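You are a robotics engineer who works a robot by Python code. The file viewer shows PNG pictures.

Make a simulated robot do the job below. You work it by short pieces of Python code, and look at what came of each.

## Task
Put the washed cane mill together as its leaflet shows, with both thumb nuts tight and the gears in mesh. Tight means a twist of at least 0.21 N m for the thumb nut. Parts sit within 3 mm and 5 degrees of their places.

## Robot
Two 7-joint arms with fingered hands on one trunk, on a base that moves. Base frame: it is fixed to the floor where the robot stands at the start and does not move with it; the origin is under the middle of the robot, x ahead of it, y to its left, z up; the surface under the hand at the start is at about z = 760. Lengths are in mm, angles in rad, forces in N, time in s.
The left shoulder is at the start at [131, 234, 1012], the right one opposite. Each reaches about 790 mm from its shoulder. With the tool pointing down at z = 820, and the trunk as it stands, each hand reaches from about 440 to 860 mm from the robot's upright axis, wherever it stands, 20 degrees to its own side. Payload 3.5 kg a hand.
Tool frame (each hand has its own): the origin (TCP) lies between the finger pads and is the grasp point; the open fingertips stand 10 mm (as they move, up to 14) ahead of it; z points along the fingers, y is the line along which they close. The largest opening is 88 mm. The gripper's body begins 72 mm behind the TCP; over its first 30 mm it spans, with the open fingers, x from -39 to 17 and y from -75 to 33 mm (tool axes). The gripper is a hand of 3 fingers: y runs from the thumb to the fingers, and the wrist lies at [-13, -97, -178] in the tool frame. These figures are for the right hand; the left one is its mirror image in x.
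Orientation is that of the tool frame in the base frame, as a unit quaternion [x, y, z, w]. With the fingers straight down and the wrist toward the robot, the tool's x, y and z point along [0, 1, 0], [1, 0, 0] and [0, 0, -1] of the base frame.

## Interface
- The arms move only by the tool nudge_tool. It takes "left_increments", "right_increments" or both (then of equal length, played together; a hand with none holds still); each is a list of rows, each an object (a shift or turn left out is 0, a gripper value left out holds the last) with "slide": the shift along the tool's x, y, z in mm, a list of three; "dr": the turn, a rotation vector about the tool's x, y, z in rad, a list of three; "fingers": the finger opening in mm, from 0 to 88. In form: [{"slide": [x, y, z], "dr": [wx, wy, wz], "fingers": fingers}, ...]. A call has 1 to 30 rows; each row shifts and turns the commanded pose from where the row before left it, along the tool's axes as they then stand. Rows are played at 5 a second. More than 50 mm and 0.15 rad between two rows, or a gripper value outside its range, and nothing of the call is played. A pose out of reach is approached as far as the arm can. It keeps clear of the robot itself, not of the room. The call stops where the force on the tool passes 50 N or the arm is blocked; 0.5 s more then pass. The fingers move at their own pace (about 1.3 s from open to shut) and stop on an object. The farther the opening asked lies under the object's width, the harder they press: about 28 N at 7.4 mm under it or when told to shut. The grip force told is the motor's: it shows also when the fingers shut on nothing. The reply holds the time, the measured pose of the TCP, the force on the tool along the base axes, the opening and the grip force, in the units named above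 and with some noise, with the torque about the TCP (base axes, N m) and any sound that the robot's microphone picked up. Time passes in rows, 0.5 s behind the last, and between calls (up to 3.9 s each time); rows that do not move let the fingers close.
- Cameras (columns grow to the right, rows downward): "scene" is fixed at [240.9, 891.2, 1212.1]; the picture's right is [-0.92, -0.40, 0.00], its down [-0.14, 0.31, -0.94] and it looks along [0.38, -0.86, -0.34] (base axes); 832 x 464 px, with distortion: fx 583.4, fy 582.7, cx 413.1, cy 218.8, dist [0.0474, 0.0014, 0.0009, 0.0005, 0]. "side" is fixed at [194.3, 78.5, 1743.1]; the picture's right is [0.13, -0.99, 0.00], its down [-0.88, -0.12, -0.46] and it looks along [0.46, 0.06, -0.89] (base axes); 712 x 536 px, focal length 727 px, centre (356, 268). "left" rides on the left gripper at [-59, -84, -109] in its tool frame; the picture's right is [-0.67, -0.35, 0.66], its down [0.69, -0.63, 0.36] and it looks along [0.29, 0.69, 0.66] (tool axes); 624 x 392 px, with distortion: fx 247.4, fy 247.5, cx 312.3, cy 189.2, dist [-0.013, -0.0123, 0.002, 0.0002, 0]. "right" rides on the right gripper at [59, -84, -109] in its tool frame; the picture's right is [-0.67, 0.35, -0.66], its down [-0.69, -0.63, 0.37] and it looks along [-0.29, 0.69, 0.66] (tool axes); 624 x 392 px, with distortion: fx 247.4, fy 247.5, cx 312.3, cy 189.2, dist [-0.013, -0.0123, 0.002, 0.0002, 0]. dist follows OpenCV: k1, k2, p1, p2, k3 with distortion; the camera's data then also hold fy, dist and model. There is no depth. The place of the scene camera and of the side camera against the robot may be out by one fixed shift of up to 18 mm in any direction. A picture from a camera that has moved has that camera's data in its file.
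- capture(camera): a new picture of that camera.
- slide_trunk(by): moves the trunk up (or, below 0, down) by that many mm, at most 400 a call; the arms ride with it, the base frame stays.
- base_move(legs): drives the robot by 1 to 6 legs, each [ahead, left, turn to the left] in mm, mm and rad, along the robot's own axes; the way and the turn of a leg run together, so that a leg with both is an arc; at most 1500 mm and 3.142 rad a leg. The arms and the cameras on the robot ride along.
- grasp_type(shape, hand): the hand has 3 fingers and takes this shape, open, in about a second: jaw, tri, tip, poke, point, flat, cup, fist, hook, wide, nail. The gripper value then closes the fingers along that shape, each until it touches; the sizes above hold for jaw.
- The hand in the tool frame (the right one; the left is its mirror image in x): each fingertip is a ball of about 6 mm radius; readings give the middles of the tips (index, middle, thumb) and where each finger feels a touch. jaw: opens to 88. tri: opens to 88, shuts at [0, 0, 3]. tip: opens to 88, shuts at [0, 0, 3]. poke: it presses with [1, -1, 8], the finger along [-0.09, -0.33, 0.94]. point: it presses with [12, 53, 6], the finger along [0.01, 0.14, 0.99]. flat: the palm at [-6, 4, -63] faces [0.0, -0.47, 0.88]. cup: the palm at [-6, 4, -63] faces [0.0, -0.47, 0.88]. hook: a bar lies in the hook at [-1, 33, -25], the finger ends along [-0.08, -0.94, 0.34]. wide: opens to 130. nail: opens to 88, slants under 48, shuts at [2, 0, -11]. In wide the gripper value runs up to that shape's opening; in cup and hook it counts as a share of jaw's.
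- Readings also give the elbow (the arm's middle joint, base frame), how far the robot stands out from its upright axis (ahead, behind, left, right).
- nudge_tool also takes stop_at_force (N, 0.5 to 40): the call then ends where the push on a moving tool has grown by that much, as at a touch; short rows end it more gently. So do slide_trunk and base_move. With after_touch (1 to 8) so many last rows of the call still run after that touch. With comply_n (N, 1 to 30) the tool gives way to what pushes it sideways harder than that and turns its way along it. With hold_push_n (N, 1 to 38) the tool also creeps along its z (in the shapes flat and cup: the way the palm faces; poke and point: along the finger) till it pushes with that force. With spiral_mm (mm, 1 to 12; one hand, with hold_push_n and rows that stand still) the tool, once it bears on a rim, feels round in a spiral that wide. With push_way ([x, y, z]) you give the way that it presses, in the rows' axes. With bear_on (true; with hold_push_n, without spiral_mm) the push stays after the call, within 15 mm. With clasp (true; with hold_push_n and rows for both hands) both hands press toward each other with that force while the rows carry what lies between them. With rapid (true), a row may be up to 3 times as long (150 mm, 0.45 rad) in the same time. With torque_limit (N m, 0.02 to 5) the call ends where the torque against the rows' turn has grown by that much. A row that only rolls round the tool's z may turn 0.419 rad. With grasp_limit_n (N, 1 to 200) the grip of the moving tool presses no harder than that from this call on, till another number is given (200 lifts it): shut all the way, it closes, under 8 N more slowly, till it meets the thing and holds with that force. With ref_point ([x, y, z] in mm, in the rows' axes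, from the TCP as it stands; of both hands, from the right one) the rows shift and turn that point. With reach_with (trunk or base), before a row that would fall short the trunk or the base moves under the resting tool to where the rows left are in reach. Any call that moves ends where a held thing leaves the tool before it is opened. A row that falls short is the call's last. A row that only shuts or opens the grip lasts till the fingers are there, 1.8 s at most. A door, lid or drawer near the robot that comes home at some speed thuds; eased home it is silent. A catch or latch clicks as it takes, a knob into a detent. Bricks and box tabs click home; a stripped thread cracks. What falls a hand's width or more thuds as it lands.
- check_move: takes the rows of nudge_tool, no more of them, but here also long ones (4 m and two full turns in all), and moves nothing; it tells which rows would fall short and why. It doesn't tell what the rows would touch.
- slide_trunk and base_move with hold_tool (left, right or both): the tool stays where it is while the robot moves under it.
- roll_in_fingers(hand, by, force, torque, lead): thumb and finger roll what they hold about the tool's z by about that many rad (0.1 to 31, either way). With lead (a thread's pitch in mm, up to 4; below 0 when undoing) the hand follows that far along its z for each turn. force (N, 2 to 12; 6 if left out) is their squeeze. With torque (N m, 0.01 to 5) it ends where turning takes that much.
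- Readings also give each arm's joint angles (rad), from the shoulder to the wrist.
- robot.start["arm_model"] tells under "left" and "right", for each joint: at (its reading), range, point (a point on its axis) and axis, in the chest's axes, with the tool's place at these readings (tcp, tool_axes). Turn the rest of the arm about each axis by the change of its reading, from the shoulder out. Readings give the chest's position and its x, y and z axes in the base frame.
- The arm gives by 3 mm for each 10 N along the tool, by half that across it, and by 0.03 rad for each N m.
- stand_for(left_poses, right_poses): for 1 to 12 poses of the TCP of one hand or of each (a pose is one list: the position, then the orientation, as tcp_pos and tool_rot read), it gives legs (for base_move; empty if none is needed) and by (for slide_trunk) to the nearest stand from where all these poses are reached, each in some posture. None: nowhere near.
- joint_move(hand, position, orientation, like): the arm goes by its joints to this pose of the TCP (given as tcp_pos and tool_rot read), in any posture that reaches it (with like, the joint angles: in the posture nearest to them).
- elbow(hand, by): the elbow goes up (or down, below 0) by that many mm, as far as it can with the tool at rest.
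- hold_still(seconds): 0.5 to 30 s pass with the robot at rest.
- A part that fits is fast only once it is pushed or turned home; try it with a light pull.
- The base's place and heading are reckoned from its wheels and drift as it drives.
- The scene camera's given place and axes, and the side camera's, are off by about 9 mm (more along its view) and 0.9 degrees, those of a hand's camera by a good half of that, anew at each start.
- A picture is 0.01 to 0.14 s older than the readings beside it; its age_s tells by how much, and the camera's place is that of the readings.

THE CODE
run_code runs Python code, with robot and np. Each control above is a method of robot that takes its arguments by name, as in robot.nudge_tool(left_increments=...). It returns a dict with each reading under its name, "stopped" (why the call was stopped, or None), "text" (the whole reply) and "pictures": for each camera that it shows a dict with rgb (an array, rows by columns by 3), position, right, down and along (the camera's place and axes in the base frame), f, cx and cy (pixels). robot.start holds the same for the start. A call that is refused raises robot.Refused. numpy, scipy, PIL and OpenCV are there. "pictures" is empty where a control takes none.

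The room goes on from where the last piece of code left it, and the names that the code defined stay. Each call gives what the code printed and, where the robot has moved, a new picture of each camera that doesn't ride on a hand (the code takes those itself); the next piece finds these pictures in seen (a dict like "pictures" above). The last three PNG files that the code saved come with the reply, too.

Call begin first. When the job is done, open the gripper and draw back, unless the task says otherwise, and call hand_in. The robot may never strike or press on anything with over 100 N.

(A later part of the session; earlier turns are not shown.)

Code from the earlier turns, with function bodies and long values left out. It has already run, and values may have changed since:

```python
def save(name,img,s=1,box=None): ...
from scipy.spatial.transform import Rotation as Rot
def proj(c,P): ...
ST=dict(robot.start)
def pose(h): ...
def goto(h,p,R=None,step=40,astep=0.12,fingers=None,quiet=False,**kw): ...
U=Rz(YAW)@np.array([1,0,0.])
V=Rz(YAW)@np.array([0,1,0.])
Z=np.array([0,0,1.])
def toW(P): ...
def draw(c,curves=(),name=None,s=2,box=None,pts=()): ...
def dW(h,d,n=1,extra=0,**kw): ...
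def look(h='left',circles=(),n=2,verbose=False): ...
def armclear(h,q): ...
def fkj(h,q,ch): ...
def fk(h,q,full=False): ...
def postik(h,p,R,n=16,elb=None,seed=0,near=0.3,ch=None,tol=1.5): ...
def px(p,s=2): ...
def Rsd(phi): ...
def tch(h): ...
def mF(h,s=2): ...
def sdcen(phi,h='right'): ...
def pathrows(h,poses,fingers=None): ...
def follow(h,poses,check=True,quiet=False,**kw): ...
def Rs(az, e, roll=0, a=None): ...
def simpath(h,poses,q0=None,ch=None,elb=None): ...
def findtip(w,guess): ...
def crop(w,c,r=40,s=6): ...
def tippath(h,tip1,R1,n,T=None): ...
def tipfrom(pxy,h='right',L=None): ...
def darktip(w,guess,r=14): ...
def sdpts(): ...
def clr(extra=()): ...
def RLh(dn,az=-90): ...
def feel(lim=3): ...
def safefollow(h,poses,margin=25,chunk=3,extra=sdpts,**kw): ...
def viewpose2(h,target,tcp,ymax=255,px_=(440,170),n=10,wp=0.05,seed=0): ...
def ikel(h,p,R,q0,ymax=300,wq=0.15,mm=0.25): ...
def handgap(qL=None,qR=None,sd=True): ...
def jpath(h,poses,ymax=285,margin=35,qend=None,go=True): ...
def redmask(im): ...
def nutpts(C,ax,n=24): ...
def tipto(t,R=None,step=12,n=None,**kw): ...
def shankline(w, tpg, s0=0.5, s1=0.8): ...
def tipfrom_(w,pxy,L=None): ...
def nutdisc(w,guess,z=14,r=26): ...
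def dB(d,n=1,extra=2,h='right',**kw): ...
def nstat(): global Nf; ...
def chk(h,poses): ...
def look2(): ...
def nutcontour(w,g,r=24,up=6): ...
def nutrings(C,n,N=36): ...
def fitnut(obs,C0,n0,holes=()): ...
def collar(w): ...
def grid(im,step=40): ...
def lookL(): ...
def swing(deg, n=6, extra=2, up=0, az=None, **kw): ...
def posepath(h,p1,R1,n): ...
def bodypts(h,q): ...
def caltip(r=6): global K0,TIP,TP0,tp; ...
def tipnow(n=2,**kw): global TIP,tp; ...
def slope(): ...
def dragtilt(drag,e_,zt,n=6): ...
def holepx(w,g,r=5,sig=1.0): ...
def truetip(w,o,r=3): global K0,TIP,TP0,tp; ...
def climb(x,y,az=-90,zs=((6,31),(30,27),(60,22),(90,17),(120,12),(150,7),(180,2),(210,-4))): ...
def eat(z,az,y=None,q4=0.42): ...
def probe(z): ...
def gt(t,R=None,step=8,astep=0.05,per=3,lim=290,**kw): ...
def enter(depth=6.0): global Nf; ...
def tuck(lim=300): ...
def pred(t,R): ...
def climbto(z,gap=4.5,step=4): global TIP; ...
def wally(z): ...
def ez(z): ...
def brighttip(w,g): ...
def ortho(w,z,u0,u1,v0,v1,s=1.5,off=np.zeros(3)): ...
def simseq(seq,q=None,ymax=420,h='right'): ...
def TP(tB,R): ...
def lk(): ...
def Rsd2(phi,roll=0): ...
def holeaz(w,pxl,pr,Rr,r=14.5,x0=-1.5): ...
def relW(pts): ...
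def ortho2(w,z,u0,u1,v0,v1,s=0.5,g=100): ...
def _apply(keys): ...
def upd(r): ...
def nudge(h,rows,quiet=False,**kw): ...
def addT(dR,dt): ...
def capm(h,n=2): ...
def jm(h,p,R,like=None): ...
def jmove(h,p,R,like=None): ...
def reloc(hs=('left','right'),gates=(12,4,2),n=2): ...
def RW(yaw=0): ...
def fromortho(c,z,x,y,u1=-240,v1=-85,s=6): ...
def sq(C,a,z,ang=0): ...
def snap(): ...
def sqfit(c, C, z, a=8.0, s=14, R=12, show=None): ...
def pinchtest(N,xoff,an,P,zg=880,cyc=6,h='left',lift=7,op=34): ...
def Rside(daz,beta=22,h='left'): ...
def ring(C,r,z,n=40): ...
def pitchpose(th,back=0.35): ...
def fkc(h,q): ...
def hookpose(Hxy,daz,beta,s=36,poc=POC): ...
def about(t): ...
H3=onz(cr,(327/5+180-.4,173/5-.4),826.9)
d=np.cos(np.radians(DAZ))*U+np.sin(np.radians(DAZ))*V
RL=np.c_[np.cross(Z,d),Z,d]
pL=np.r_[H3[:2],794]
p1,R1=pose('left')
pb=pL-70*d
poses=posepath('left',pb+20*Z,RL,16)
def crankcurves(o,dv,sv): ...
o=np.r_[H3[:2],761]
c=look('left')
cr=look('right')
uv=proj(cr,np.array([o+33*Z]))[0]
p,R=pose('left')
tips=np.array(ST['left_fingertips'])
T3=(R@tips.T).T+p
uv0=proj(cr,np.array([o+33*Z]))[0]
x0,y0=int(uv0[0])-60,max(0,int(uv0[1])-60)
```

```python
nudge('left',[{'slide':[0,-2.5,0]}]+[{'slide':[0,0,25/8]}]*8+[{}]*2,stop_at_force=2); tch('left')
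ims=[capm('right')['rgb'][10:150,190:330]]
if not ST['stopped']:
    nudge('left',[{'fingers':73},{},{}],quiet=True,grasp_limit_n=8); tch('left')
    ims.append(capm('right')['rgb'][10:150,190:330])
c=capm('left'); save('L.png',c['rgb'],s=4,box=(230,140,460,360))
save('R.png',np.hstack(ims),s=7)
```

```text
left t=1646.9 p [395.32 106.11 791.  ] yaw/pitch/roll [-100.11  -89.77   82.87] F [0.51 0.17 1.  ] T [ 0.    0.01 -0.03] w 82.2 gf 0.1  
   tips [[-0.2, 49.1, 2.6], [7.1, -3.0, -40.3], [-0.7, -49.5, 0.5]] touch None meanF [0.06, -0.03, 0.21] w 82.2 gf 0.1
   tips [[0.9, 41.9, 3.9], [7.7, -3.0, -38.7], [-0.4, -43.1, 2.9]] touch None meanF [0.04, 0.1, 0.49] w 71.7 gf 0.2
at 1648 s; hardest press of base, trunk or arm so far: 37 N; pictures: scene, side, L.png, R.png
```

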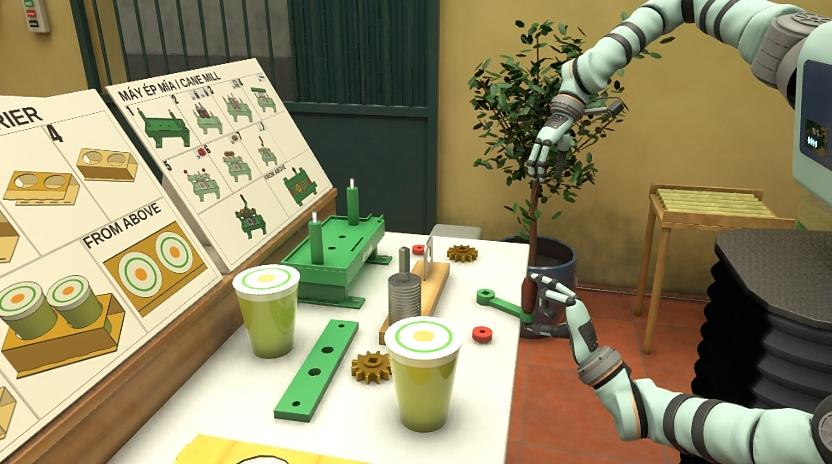

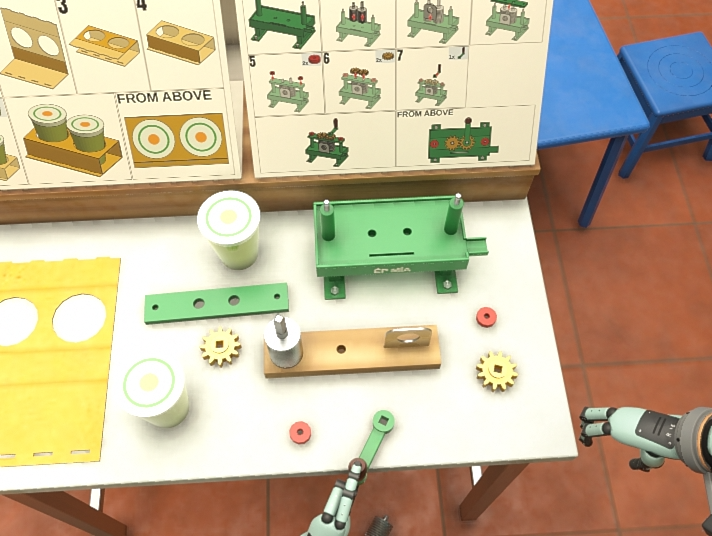

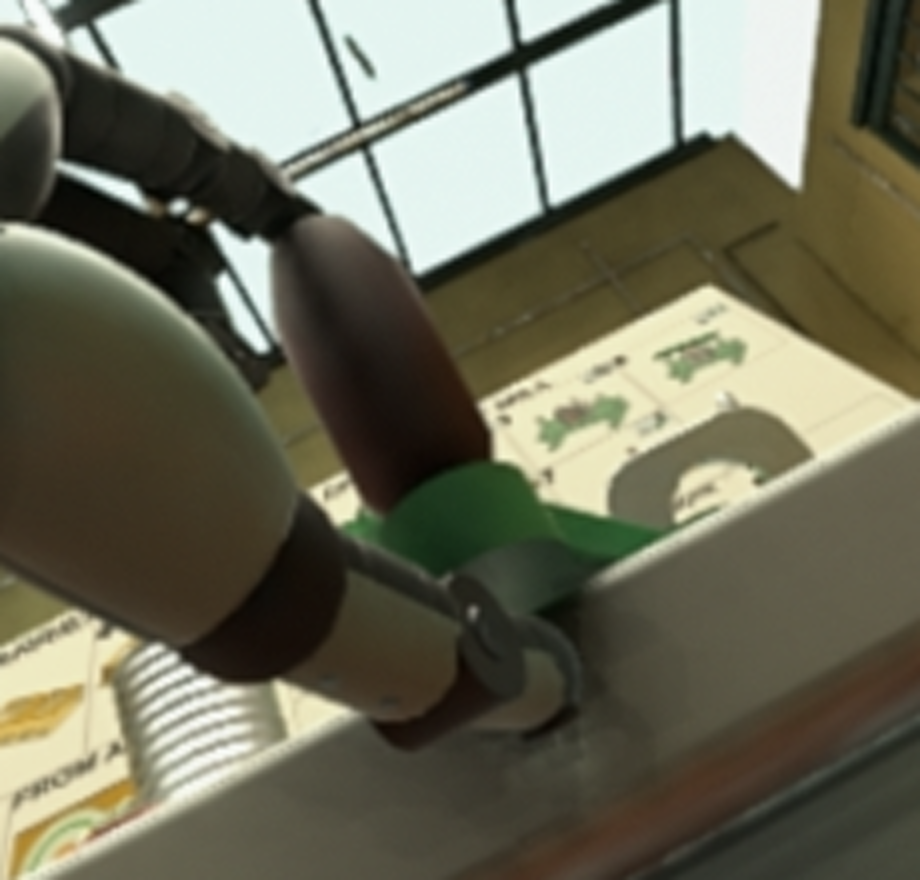

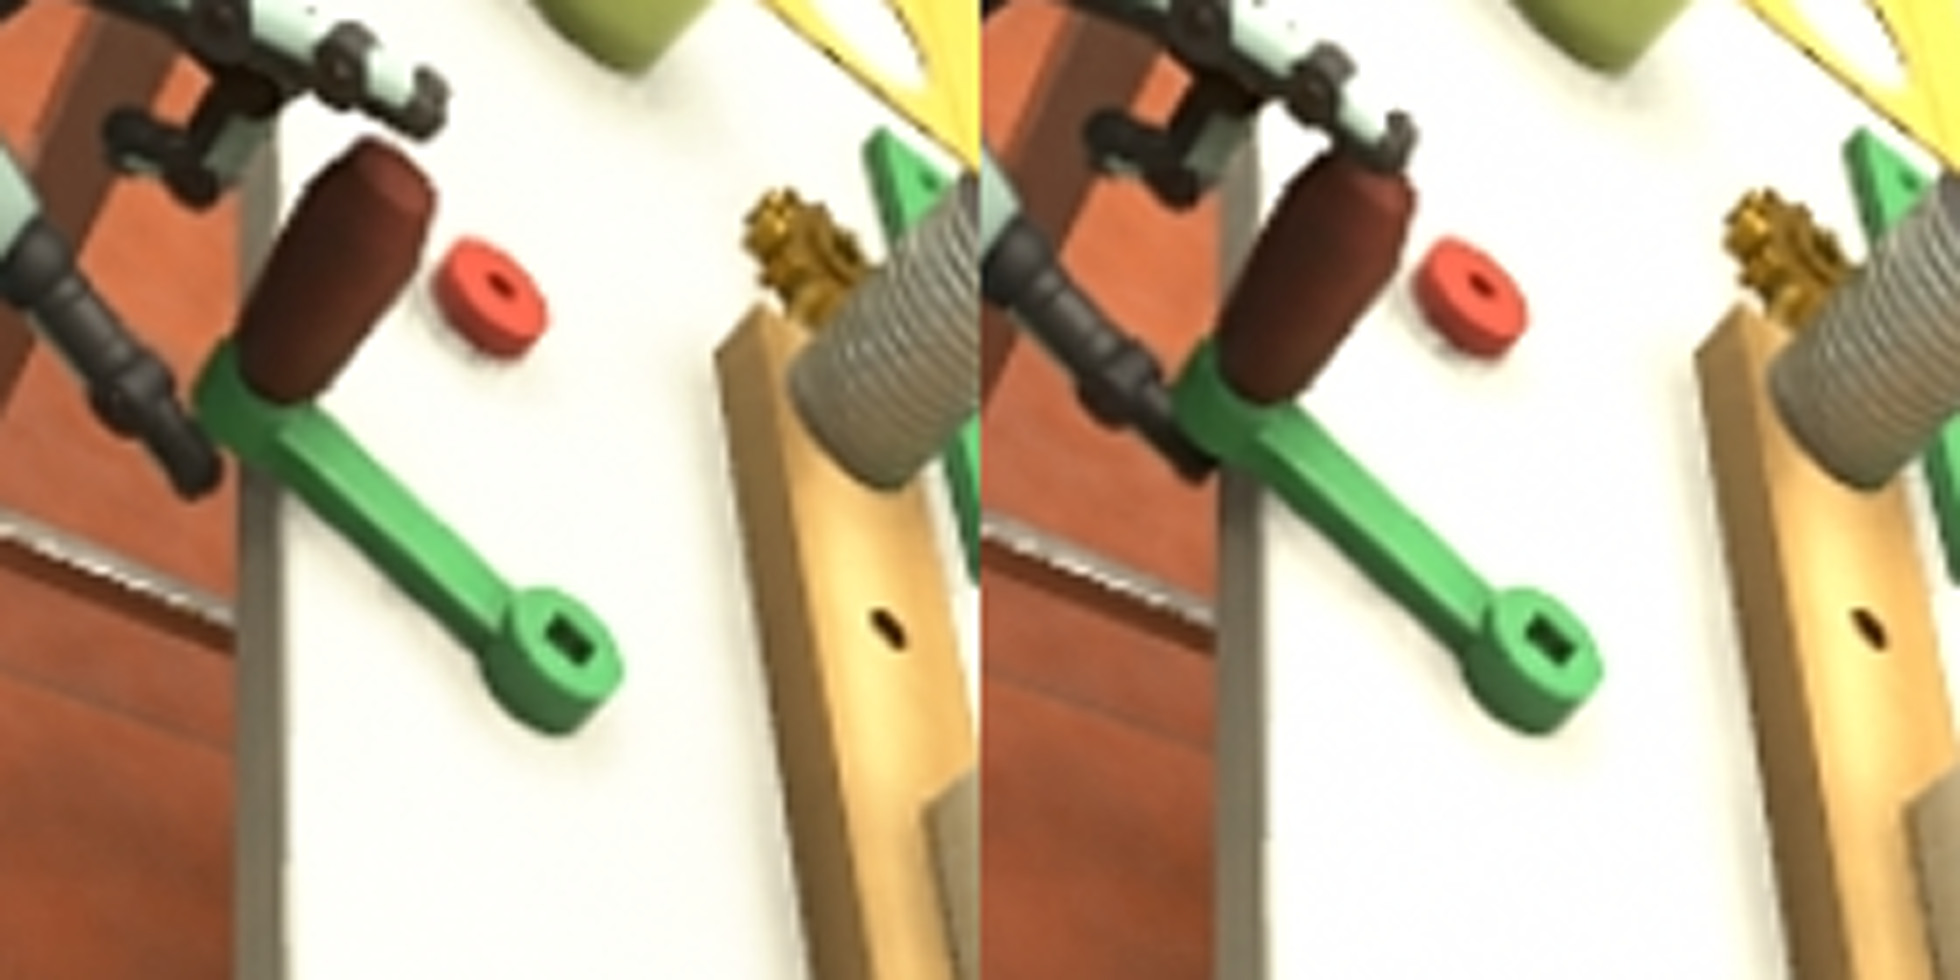

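```python
nudge('left',[{'fingers':0},{},{},{}],quiet=True,grasp_limit_n=8); tch('left')
nudge('left',[{'fingers':0},{},{},{}],quiet=True,grasp_limit_n=14); tch('left')
sd=np.mean([robot.capture(camera='side')['pictures']['side']['rgb'].astype(float) for i in range(3)],0).astype(np.uint8)
save('S.png',sd,s=12,box=(325,435,395,505))
c=look('left'); p,R=pose('left')
o=p+R@np.array([0,-33,3.5]); draw(c,crankcurves(o,R[:,2],R[:,1]),'L.png',s=6,box=(260,160,440,330))
save('R.png',capm('right')['rgb'][10:150,190:330],s=7)
```

```text
tips [[0.4, 40.8, 2.4], [6.8, -2.8, -47.2], [0.7, -35.8, 2.5]] touch [[-0.2, 35.7, 2.9], None, [0.2, -31.8, 2.0]] meanF [0.03, -0.1, 1.22] w 62.8 gf 8.1
   tips [[0.6, 38.1, 2.7], [7.8, -2.0, -49.1], [-0.3, -36.4, 3.7]] touch [[0.6, 36.0, 2.4], None, [0.6, -31.9, 3.8]] meanF [0.06, -0.4, 1.93] w 62.7 gf 14.2
at 1651 s; hardest press of base, trunk or arm so far: 37 N; pictures: scene, side, S.png, L.png, R.png
```

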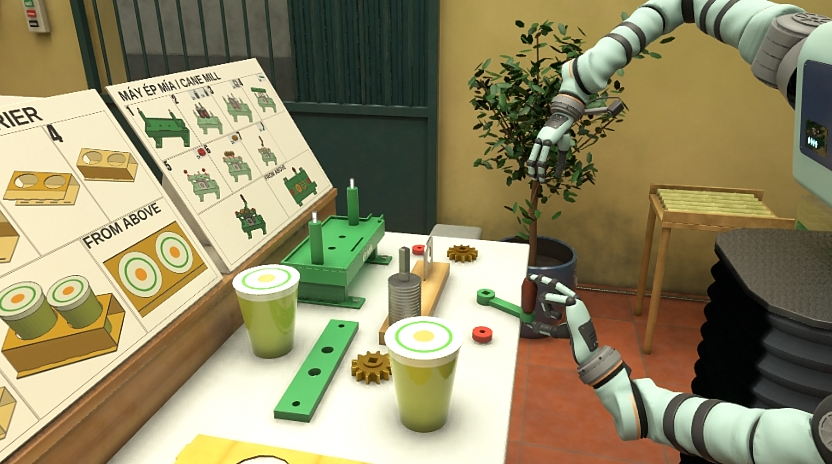

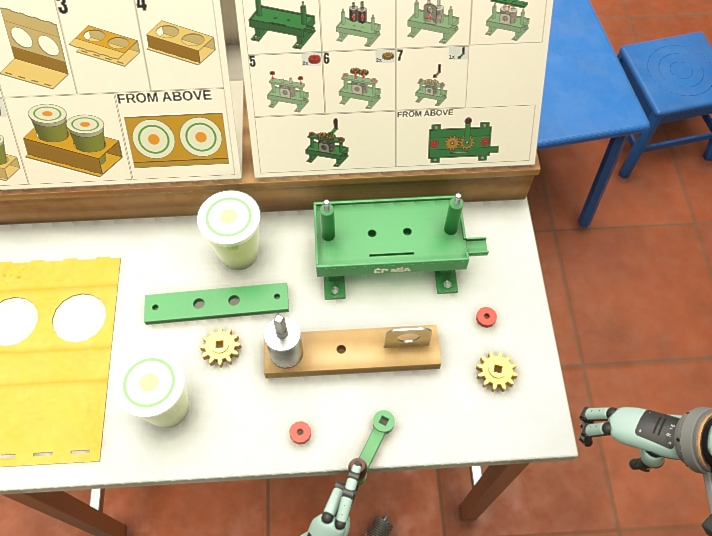

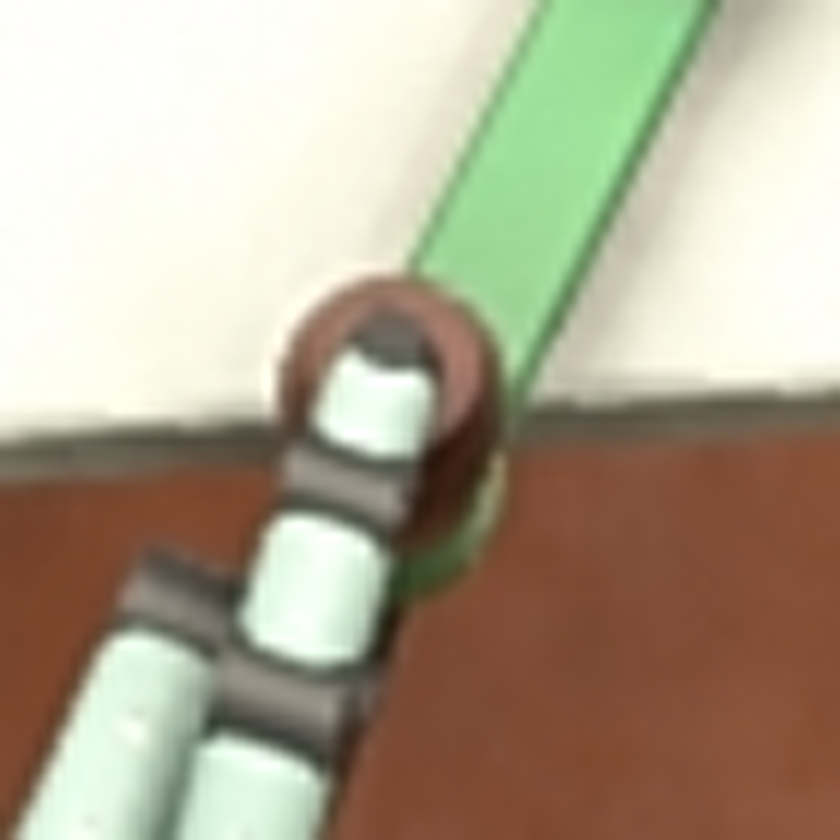

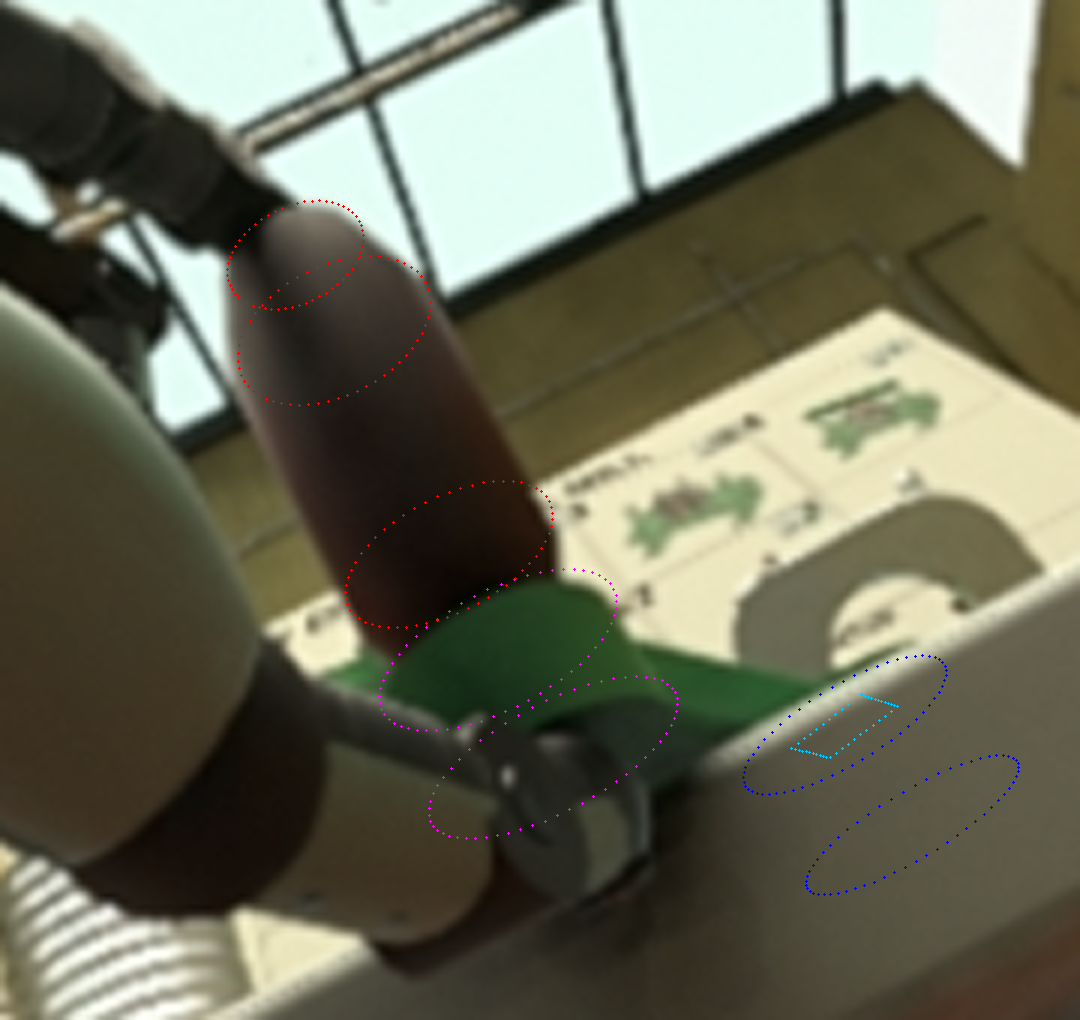

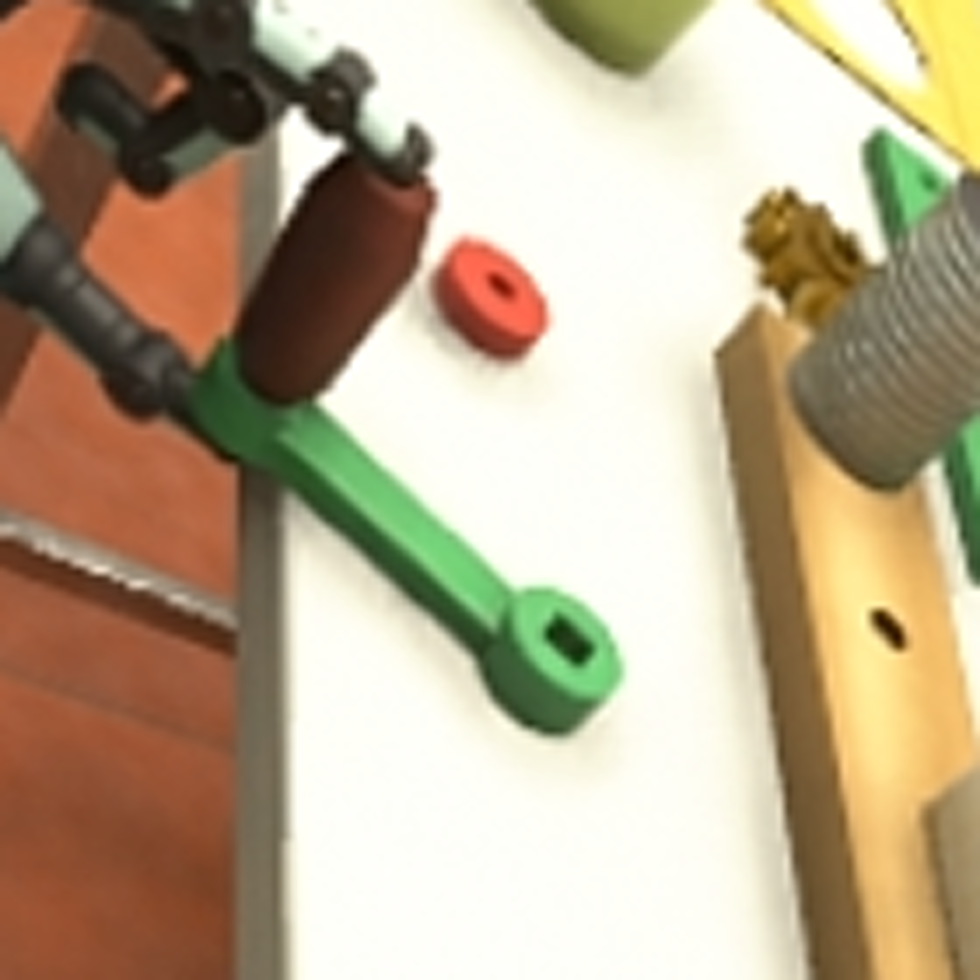

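```python
dW('left',[0,0,8],n=4,extra=3); tch('left')
ims=[capm('right')['rgb'][0:150,190:330]]
if not ST['stopped']:
    dW('left',[0,0,14],n=4,extra=3); tch('left'); ims.append(capm('right')['rgb'][0:150,190:330])
save('R.png',np.hstack(ims),s=6)
p0,R0=pose('left')
def pp(th):
    R=R0@Rot.from_rotvec([np.radians(th),0,0]).as_matrix()
    return p0+Z*(66*np.sin(np.radians(min(th,60)*1.5)))+d*(65*max(0,th-30)/60), R
print(pp(90)[1][:,2], toW(pp(90)[0]))
poses=[pp(t) for t in np.arange(5,91,5)]
print(chk('left',poses))
```

```text
left t=1652.3 p [395.52 107.9  799.3 ] yaw/pitch/roll [-91.95 -89.59  74.78] F [ 0.28 -0.32 -1.6 ] T [0.01 0.04 0.  ] w 62.9 gf 13.8  
   tips [[0.1, 36.7, 4.2], [7.8, -2.0, -49.1], [-0.2, -36.9, 2.2]] touch [[0.4, 33.6, 4.7], None, [0.3, -34.4, 1.5]] meanF [-0.13, -0.21, -2.08] w 62.9 gf 13.8
left t=1653.8 p [395.22 106.11 812.8 ] yaw/pitch/roll [-81.68 -89.64  64.44] F [ 0.84  0.76 -1.7 ] T [ 0.04  0.08 -0.01] w 61.5 gf 14.0  
   tips [[0.6, 37.6, 3.3], [7.8, -2.0, -49.1], [-0.2, -36.9, 2.2]] touch [[0.1, 34.4, 3.1], None, [0.5, -33.7, 2.0]] meanF [-0.01, -0.06, -1.78] w 61.5 gf 14.0
[-0.    0.01 -1.  ] [-279.85   34.26  878.8 ]
ok
at 1654 s; hardest press of base, trunk or arm so far: 37 N; pictures: scene, side, R.png
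```

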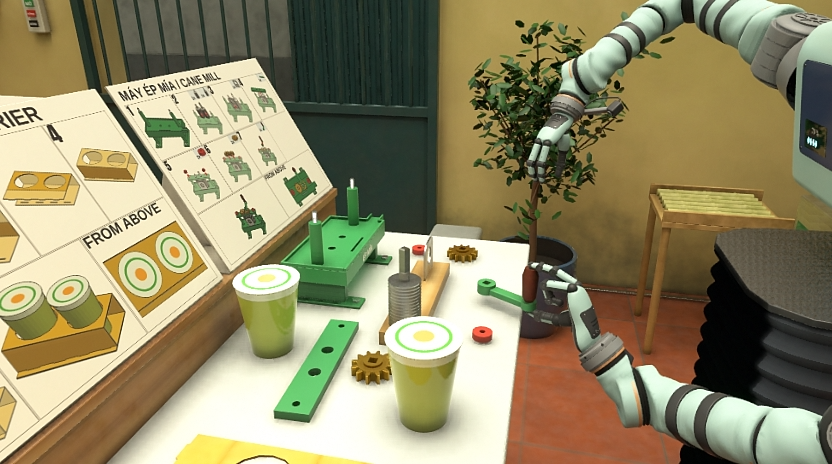

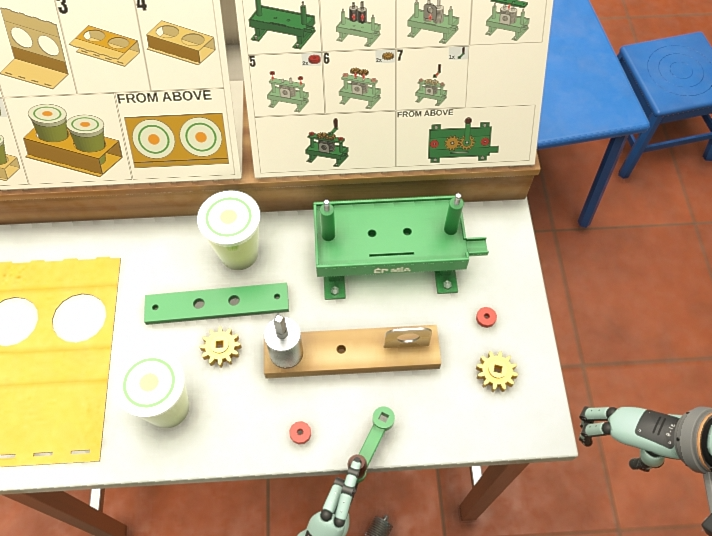

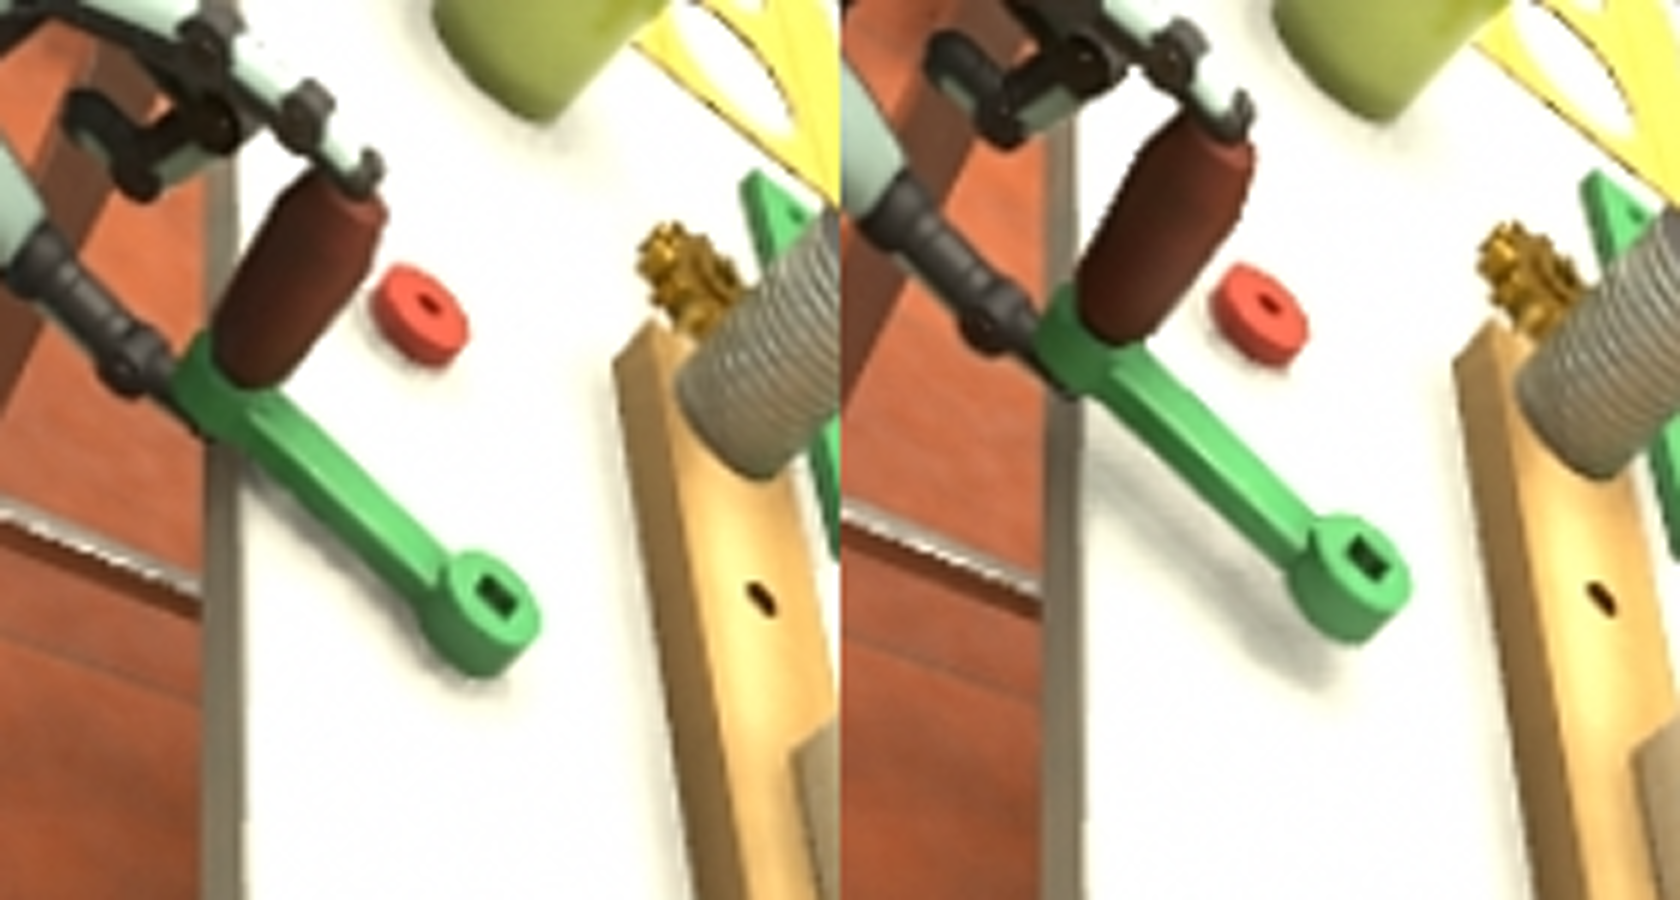

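```python
def pp(th):
    R=R0@Rot.from_rotvec([np.radians(th),0,0]).as_matrix()
    return p0+Z*(62*np.sin(np.radians(min(th,60)*1.5)))+d*(105*max(0,th-30)/60), R
poses=[pp(t) for t in np.arange(4.5,91,4.5)]
print(chk('left',poses))
follow('left',poses[:10]); tch('left'); print(np.round(ST['left_joint angles'],2), toW(ST['left_elbow']))
if not ST['stopped']:
    follow('left',poses[10:]); nudge('left',[{}]*4,quiet=True); tch('left'); print(np.round(ST['left_joint angles'],2), toW(ST['left_elbow']))
c=look('left',verbose=True); p,R=pose('left'); print(toW(p),toW(c['tv'][0]))
p,R=c['tv']
o=p+R@np.array([0,-33,3.5]); draw(c,crankcurves(o,R[:,2],R[:,1]),'L.png',s=6,box=(260,160,440,330))
cr=look('right'); uv=proj(cr,np.array([o+40*R[:,2]]))[0]
draw(cr,crankcurves(o,R[:,2],R[:,1]),'R.png',s=7,box=(int(uv[0])-70,max(0,int(uv[1])-70),int(uv[0])+70,int(uv[1])+75))
```

```text
ok
left t=1656.3 p [419.5   99.34 871.4 ] yaw/pitch/roll [-17.35 -45.31   0.45] F [ 0.47  1.28 -1.9 ] T [0.02 0.04 0.02] w 61.2 gf 14.4  
   tips [[0.6, 37.6, 3.3], [7.8, -2.0, -49.1], [-0.2, -36.9, 2.2]] touch [[-0.2, 34.2, 3.5], None, [0.3, -33.9, 1.8]] meanF [-0.01, -0.06, -1.78] w 61.2 gf 14.4
[ 0.55  0.64 -0.88  2.14  2.45  0.92 -2.28] [-609.63  412.65  887.8 ]
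NOT left hand would fall short: row 6, 7, 8, 10 (row 6: joint 3, 5 at its end (1 is at the shoulder); short by 5.0 mm and 0.035 rad; another posture of the arm reaches the last pose; with reach_with the robot looks for a place from which the rows are in reach)
   tips [[0.6, 37.6, 3.3], [7.8, -2.0, -49.1], [-0.2, -36.9, 2.2]] touch [[0.3, 34.2, 2.8], None, [-0.1, -34.3, 2.2]] meanF [-0.19, -0.13, -1.89] w 61.2 gf 13.9
[ 0.55  0.64 -0.88  2.14  2.45  0.92 -2.28] [-609.63  412.65  887.8 ]
loc 617 n 7 med 0.19 dpos [-0.11 -0.01 -0.13] drot [-0.02  0.03  0.02]
[-315.12   53.13  871.6 ] [-314.65   54.09  872.01]
at 1657 s; hardest press of base, trunk or arm so far: 37 N; pictures: scene, side, L.png, R.png
```

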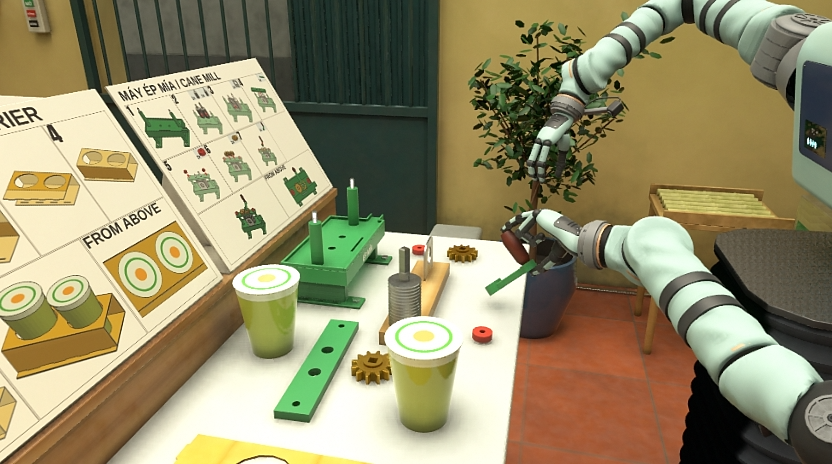

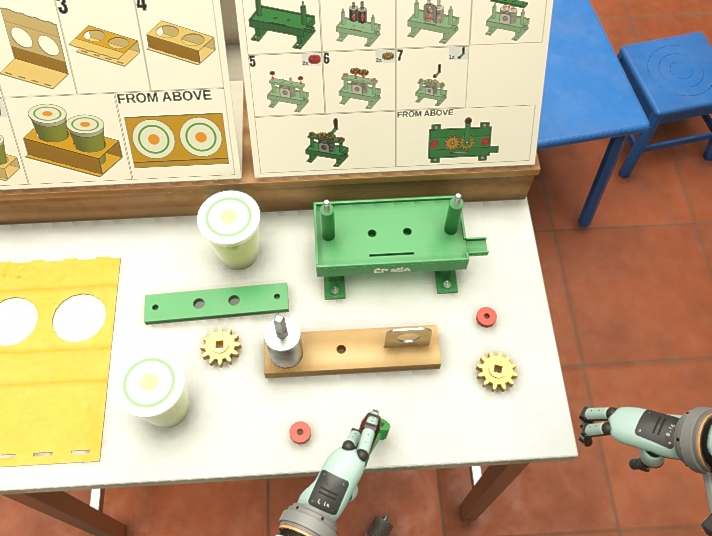

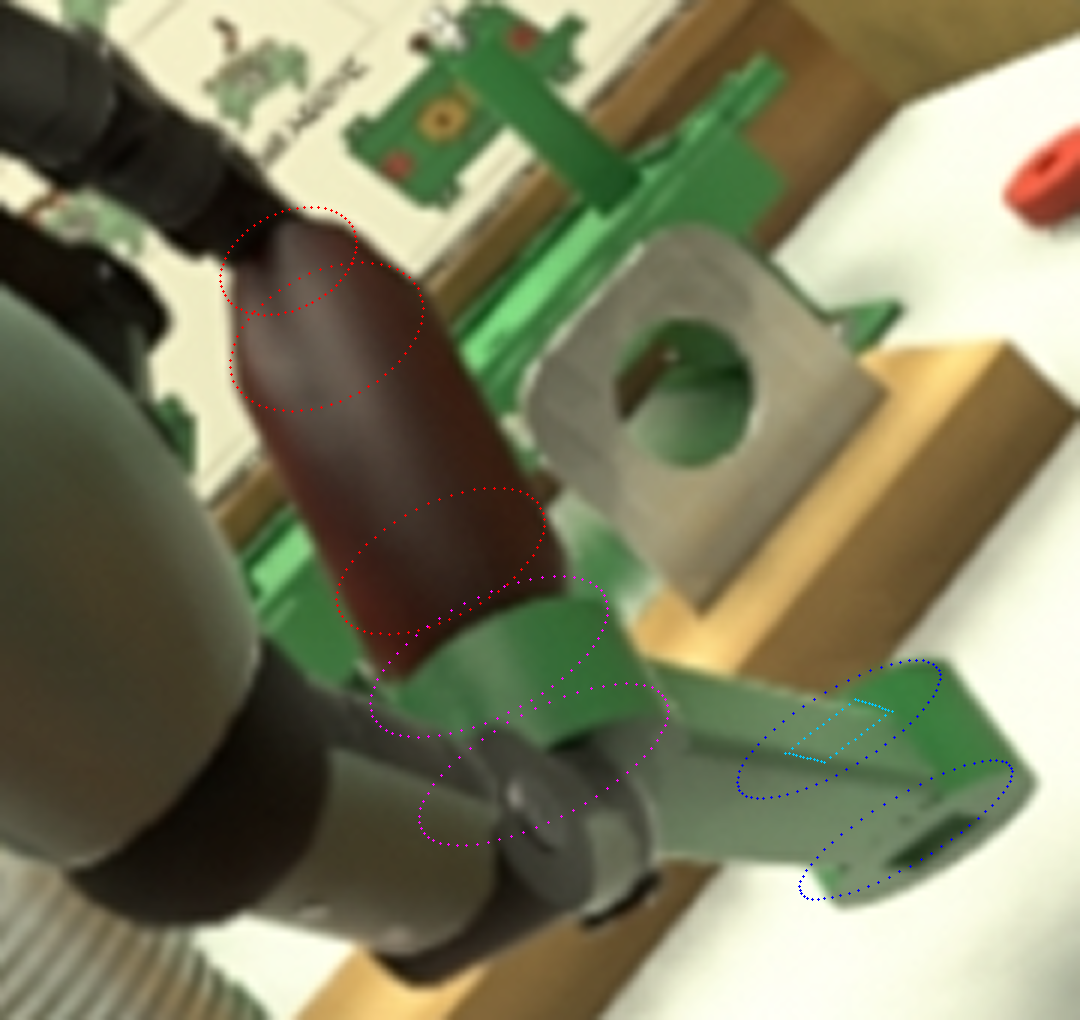

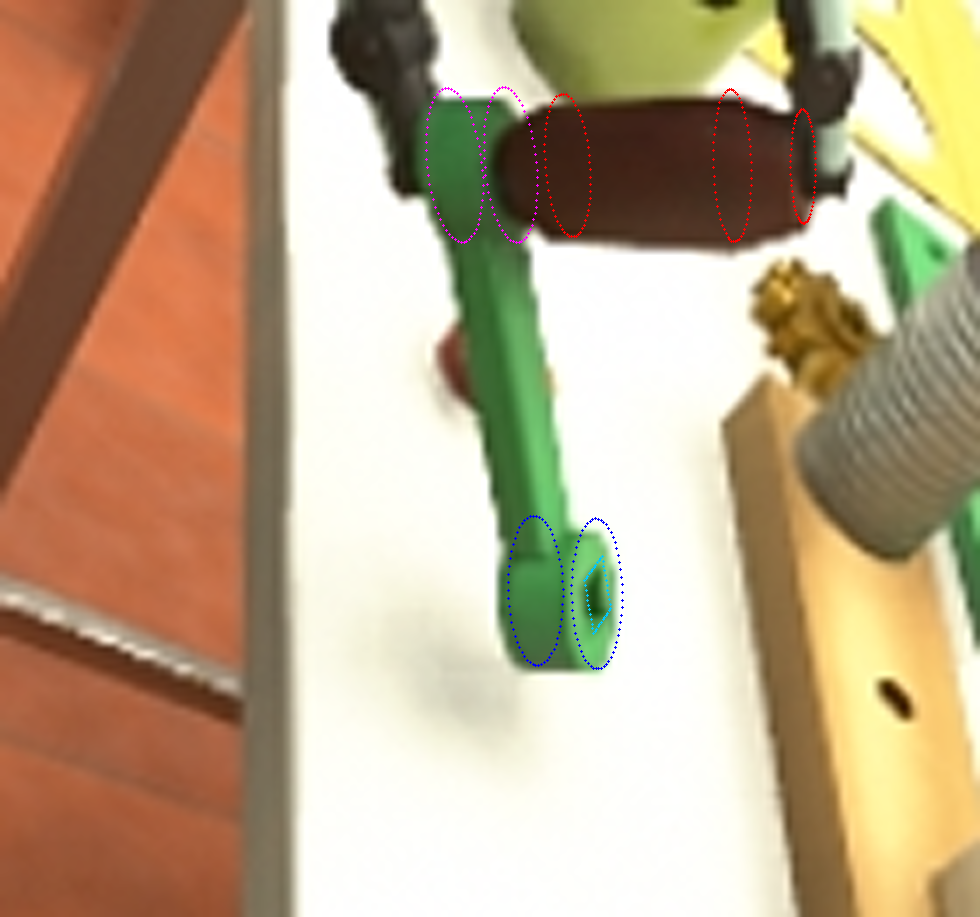

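```python
pf,Rf=poses[-1]
qc=np.array(ST['left_joint angles'])
sol=postik('left',pf,Rf,n=30)
for s in sol[:8]: print(round(float(s[0]),2),np.round(s[1],2),np.round(toW(s[3])))
p,R=pose('left')
print('now')
for s in postik('left',p,R,n=30)[:10]: print(round(float(s[0]),2),np.round(s[1],2),np.round(toW(s[3])))
```

```text
-0.72 [ 1.73  0.64 -1.65  1.61 -2.37  0.97 -2.26] [-429.  319. 1154.]
-0.63 [ 1.34  0.57 -1.12  1.61  1.21 -1.38  1.23] [-445.  331. 1046.]
-0.63 [ 1.12  0.4  -0.79  1.6   1.11 -1.63  1.09] [-469.  307.  977.]
-0.61 [ 1.53  0.63 -1.37  1.61  1.25 -1.19  1.31] [-434.  332. 1098.]
-0.58 [ 1.74  0.64 -1.67  1.61  1.28 -0.96  1.4 ] [-429.  318. 1156.]
-0.56 [ 2.05  0.54 -2.09  1.61 -2.18  0.6  -1.89] [-436.  268. 1230.]
-0.56 [ 0.93  0.1  -0.41  1.59  0.9  -1.87  0.85] [-511.  241.  916.]
-0.31 [ 2.08  0.52 -2.13  1.61  1.26 -0.56  1.58] [-438.  261. 1236.]
now
-1.08 [ 0.67  0.72 -1.01  2.13  2.38  0.98 -2.11] [-582.  423.  917.]
-0.9 [ 1.    0.85 -1.39  2.14  2.24  1.21 -1.8 ] [-521.  431.  991.]
-0.77 [ 1.37  0.84 -1.8   2.14  2.17  1.44 -1.55] [-470.  405. 1067.]
-0.45 [ 0.17  0.08 -0.41  2.11  0.28 -0.73  0.18] [-719.  272.  817.]
-0.4 [ 0.3   0.35 -0.58  2.11  0.02 -0.75  0.71] [-677.  343.  835.]
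-0.36 [ 0.45  0.54 -0.76  2.12 -0.15 -0.84  1.14] [-634.  390.  867.]
-0.2 [ 0.78  0.78 -1.14  2.14 -0.25 -1.06  1.73] [-559.  430.  943.]
at 1657 s; hardest press of base, trunk or arm so far: 37 N; pictures: none, as the robot has not moved
```

```python
def showpath(h,qa,qb,n=10):
    for s in np.linspace(0,1,n+1):
        q=qa+(qb-qa)*s; p,R=fk(h,q); hubp=p+R@np.array([0,-26,83])
        print('%.1f'%s,np.round(toW(p)),'z',np.round([R[:,2]@U,R[:,2]@V,R[2,2]],2),'x_z %.2f'%R[2,0],'hub',np.round(toW(hubp)),armclear(h,q))
qB=[s[1] for s in postik('left',pf+40*Z,Rf,n=30) if s[1][5]<0 and abs(s[1][2]+1.1)<0.35][0]; print(qB)
showpath('left',qc,qB)
```

```text
[ 1.43  0.6  -1.11  1.64  1.32 -1.43  1.25]
0.0 [-319.   52.  875.] z [ 0.64 -0.32 -0.7 ] x_z 0.01 hub [-282.   33.  798.] (np.float64(72.58906660256021), 'table')
0.1 [-313.   13.  924.] z [ 0.65 -0.54 -0.54] x_z -0.08 hub [-272.  -25.  858.] (np.float64(72.58906660256021), 'table')
0.2 [-325.  -25.  960.] z [ 0.55 -0.72 -0.43] x_z -0.13 hub [-289.  -78.  901.] (np.float64(72.58906660256021), 'table')
0.3 [-347.  -57.  977.] z [ 0.36 -0.84 -0.4 ] x_z -0.14 hub [-325. -119.  920.] (np.float64(72.58906660256021), 'table')
0.4 [-370.  -79.  975.] z [ 0.16 -0.87 -0.47] x_z -0.16 hub [-363. -140.  913.] (np.float64(72.58906660256021), 'table')
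0.5 [-384.  -89.  958.] z [-0.01 -0.8  -0.6 ] x_z -0.21 hub [-392. -140.  888.] (np.float64(72.58906660256021), 'table')
0.6 [-385.  -87.  934.] z [-0.12 -0.65 -0.75] x_z -0.27 hub [-402. -122.  856.] (np.float64(72.58906660256021), 'table')
0.7 [-369.  -73.  910.] z [-0.17 -0.46 -0.87] x_z -0.31 hub [-392.  -89.  828.] (np.float64(72.58906660256021), 'table')
0.8 [-338.  -50.  895.] z [-0.16 -0.27 -0.95] x_z -0.27 hub [-364.  -50.  812.] (np.float64(72.58906660256021), 'table')
0.9 [-294.  -19.  895.] z [-0.1  -0.11 -0.99] x_z -0.15 hub [-321.  -10.  813.] (np.float64(72.58906660256021), 'table')
1.0 [-244.   16.  915.] z [ 0.    0.01 -1.  ] x_z 0.01 hub [-267.   28.  832.] (np.float64(72.58906660256021), 'table')
at 1657 s; hardest press of base, trunk or arm so far: 37 N; pictures: none, as the robot has not moved
```

```python
dW('right',[0,-110,20],n=4,extra=1,quiet=True); print(ST['stopped'])
def jsteps(h,qa,qb,n,wmin=None,i0=1):
    for i in range(i0,n+1):
        q=qa+(qb-qa)*i/n; p,R=fk(h,q)
        try: jm(h,p,R,like=q)
        except robot.Refused as e:
            print('refused at',i,e); return i
        print(i,np.round(toW(pose(h)[0])),np.round(ST[h+'_joint angles'],2),'dq %.2f'%np.abs(np.array(ST[h+'_joint angles'])-q).max(),ST[h+'_grip_width'],ST.get(h+'_touch'))
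        if ST['stopped'] or (wmin and ST[h+'_grip_width']<wmin): print('STOP',ST['stopped']); return i
    return None
ii=jsteps('left',qc,qB,12,wmin=58)
```

```text
None
1 [-315.   20.  917.] [ 0.72  0.7  -1.02  2.13  2.26  0.84 -1.87] dq 0.12 62.2 [[0.0, 34.8, 2.7], None, [1.1, -32.8, 3.5]]
2 [-320.  -13.  949.] [ 0.8   0.71 -1.05  2.08  2.13  0.65 -1.54] dq 0.15 62.2 [[-0.2, 35.8, 3.0], None, [0.6, -33.2, 2.7]]
3 [-333.  -42.  973.] [ 0.8   0.65 -0.98  2.03  2.12  0.38 -1.35] dq 0.05 62.5 [[-0.2, 35.1, 2.3], None, [-1.9, -32.9, 3.5]]
4 [-354.  -64.  978.] [ 0.85  0.63 -0.97  1.99  2.11  0.15 -1.15] dq 0.05 62.5 [[0.3, 35.2, 3.2], None, [0.3, -33.2, 3.9]]
5 [-370.  -81.  975.] [ 0.93  0.63 -1.    1.94  1.91 -0.04 -0.74] dq 0.07 62.6 [[0.1, 34.2, 2.8], None, [-0.1, -32.8, 3.5]]
6 [-380.  -89.  959.] [ 1.04  0.65 -1.06  1.91  1.92 -0.18 -0.55] dq 0.08 63.2 [[-0.3, 35.3, 2.4], None, [-0.1, -33.3, 3.1]]
7 [-383.  -88.  938.] [ 1.06  0.62 -1.02  1.86  1.76 -0.45 -0.18] dq 0.03 63.3 [[0.2, 35.1, 3.4], None, [0.5, -32.3, 2.6]]
8 [-375.  -78.  919.] [ 1.15  0.63 -1.05  1.83  1.67 -0.63  0.11] dq 0.03 63.4 [[0.4, 35.4, 3.1], None, [-0.4, -33.6, 2.8]]
9 [-355.  -63.  901.] [ 1.21  0.61 -1.06  1.78  1.58 -0.84  0.4 ] dq 0.03 63.5 [[-0.3, 35.4, 2.4], None, [-0.6, -32.8, 2.8]]
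10 [-323.  -41.  894.] [ 1.29  0.61 -1.08  1.74  1.49 -1.04  0.69] dq 0.03 63.5 [[-0.5, 35.8, 3.0], None, [-0.3, -31.6, 3.4]]
11 [-286.  -14.  896.] [ 1.37  0.61 -1.11  1.7   1.41 -1.23  0.98] dq 0.02 63.5 [[0.6, 35.6, 3.7], None, [0.5, -31.0, 3.3]]
12 [-245.   17.  916.] [ 1.44  0.61 -1.11  1.66  1.32 -1.44  1.27] dq 0.03 63.3 [[0.1, 36.0, 2.1], None, [0.5, -31.8, 3.0]]
at 1669 s; hardest press of base, trunk or arm so far: 37 N; pictures: scene, side
```

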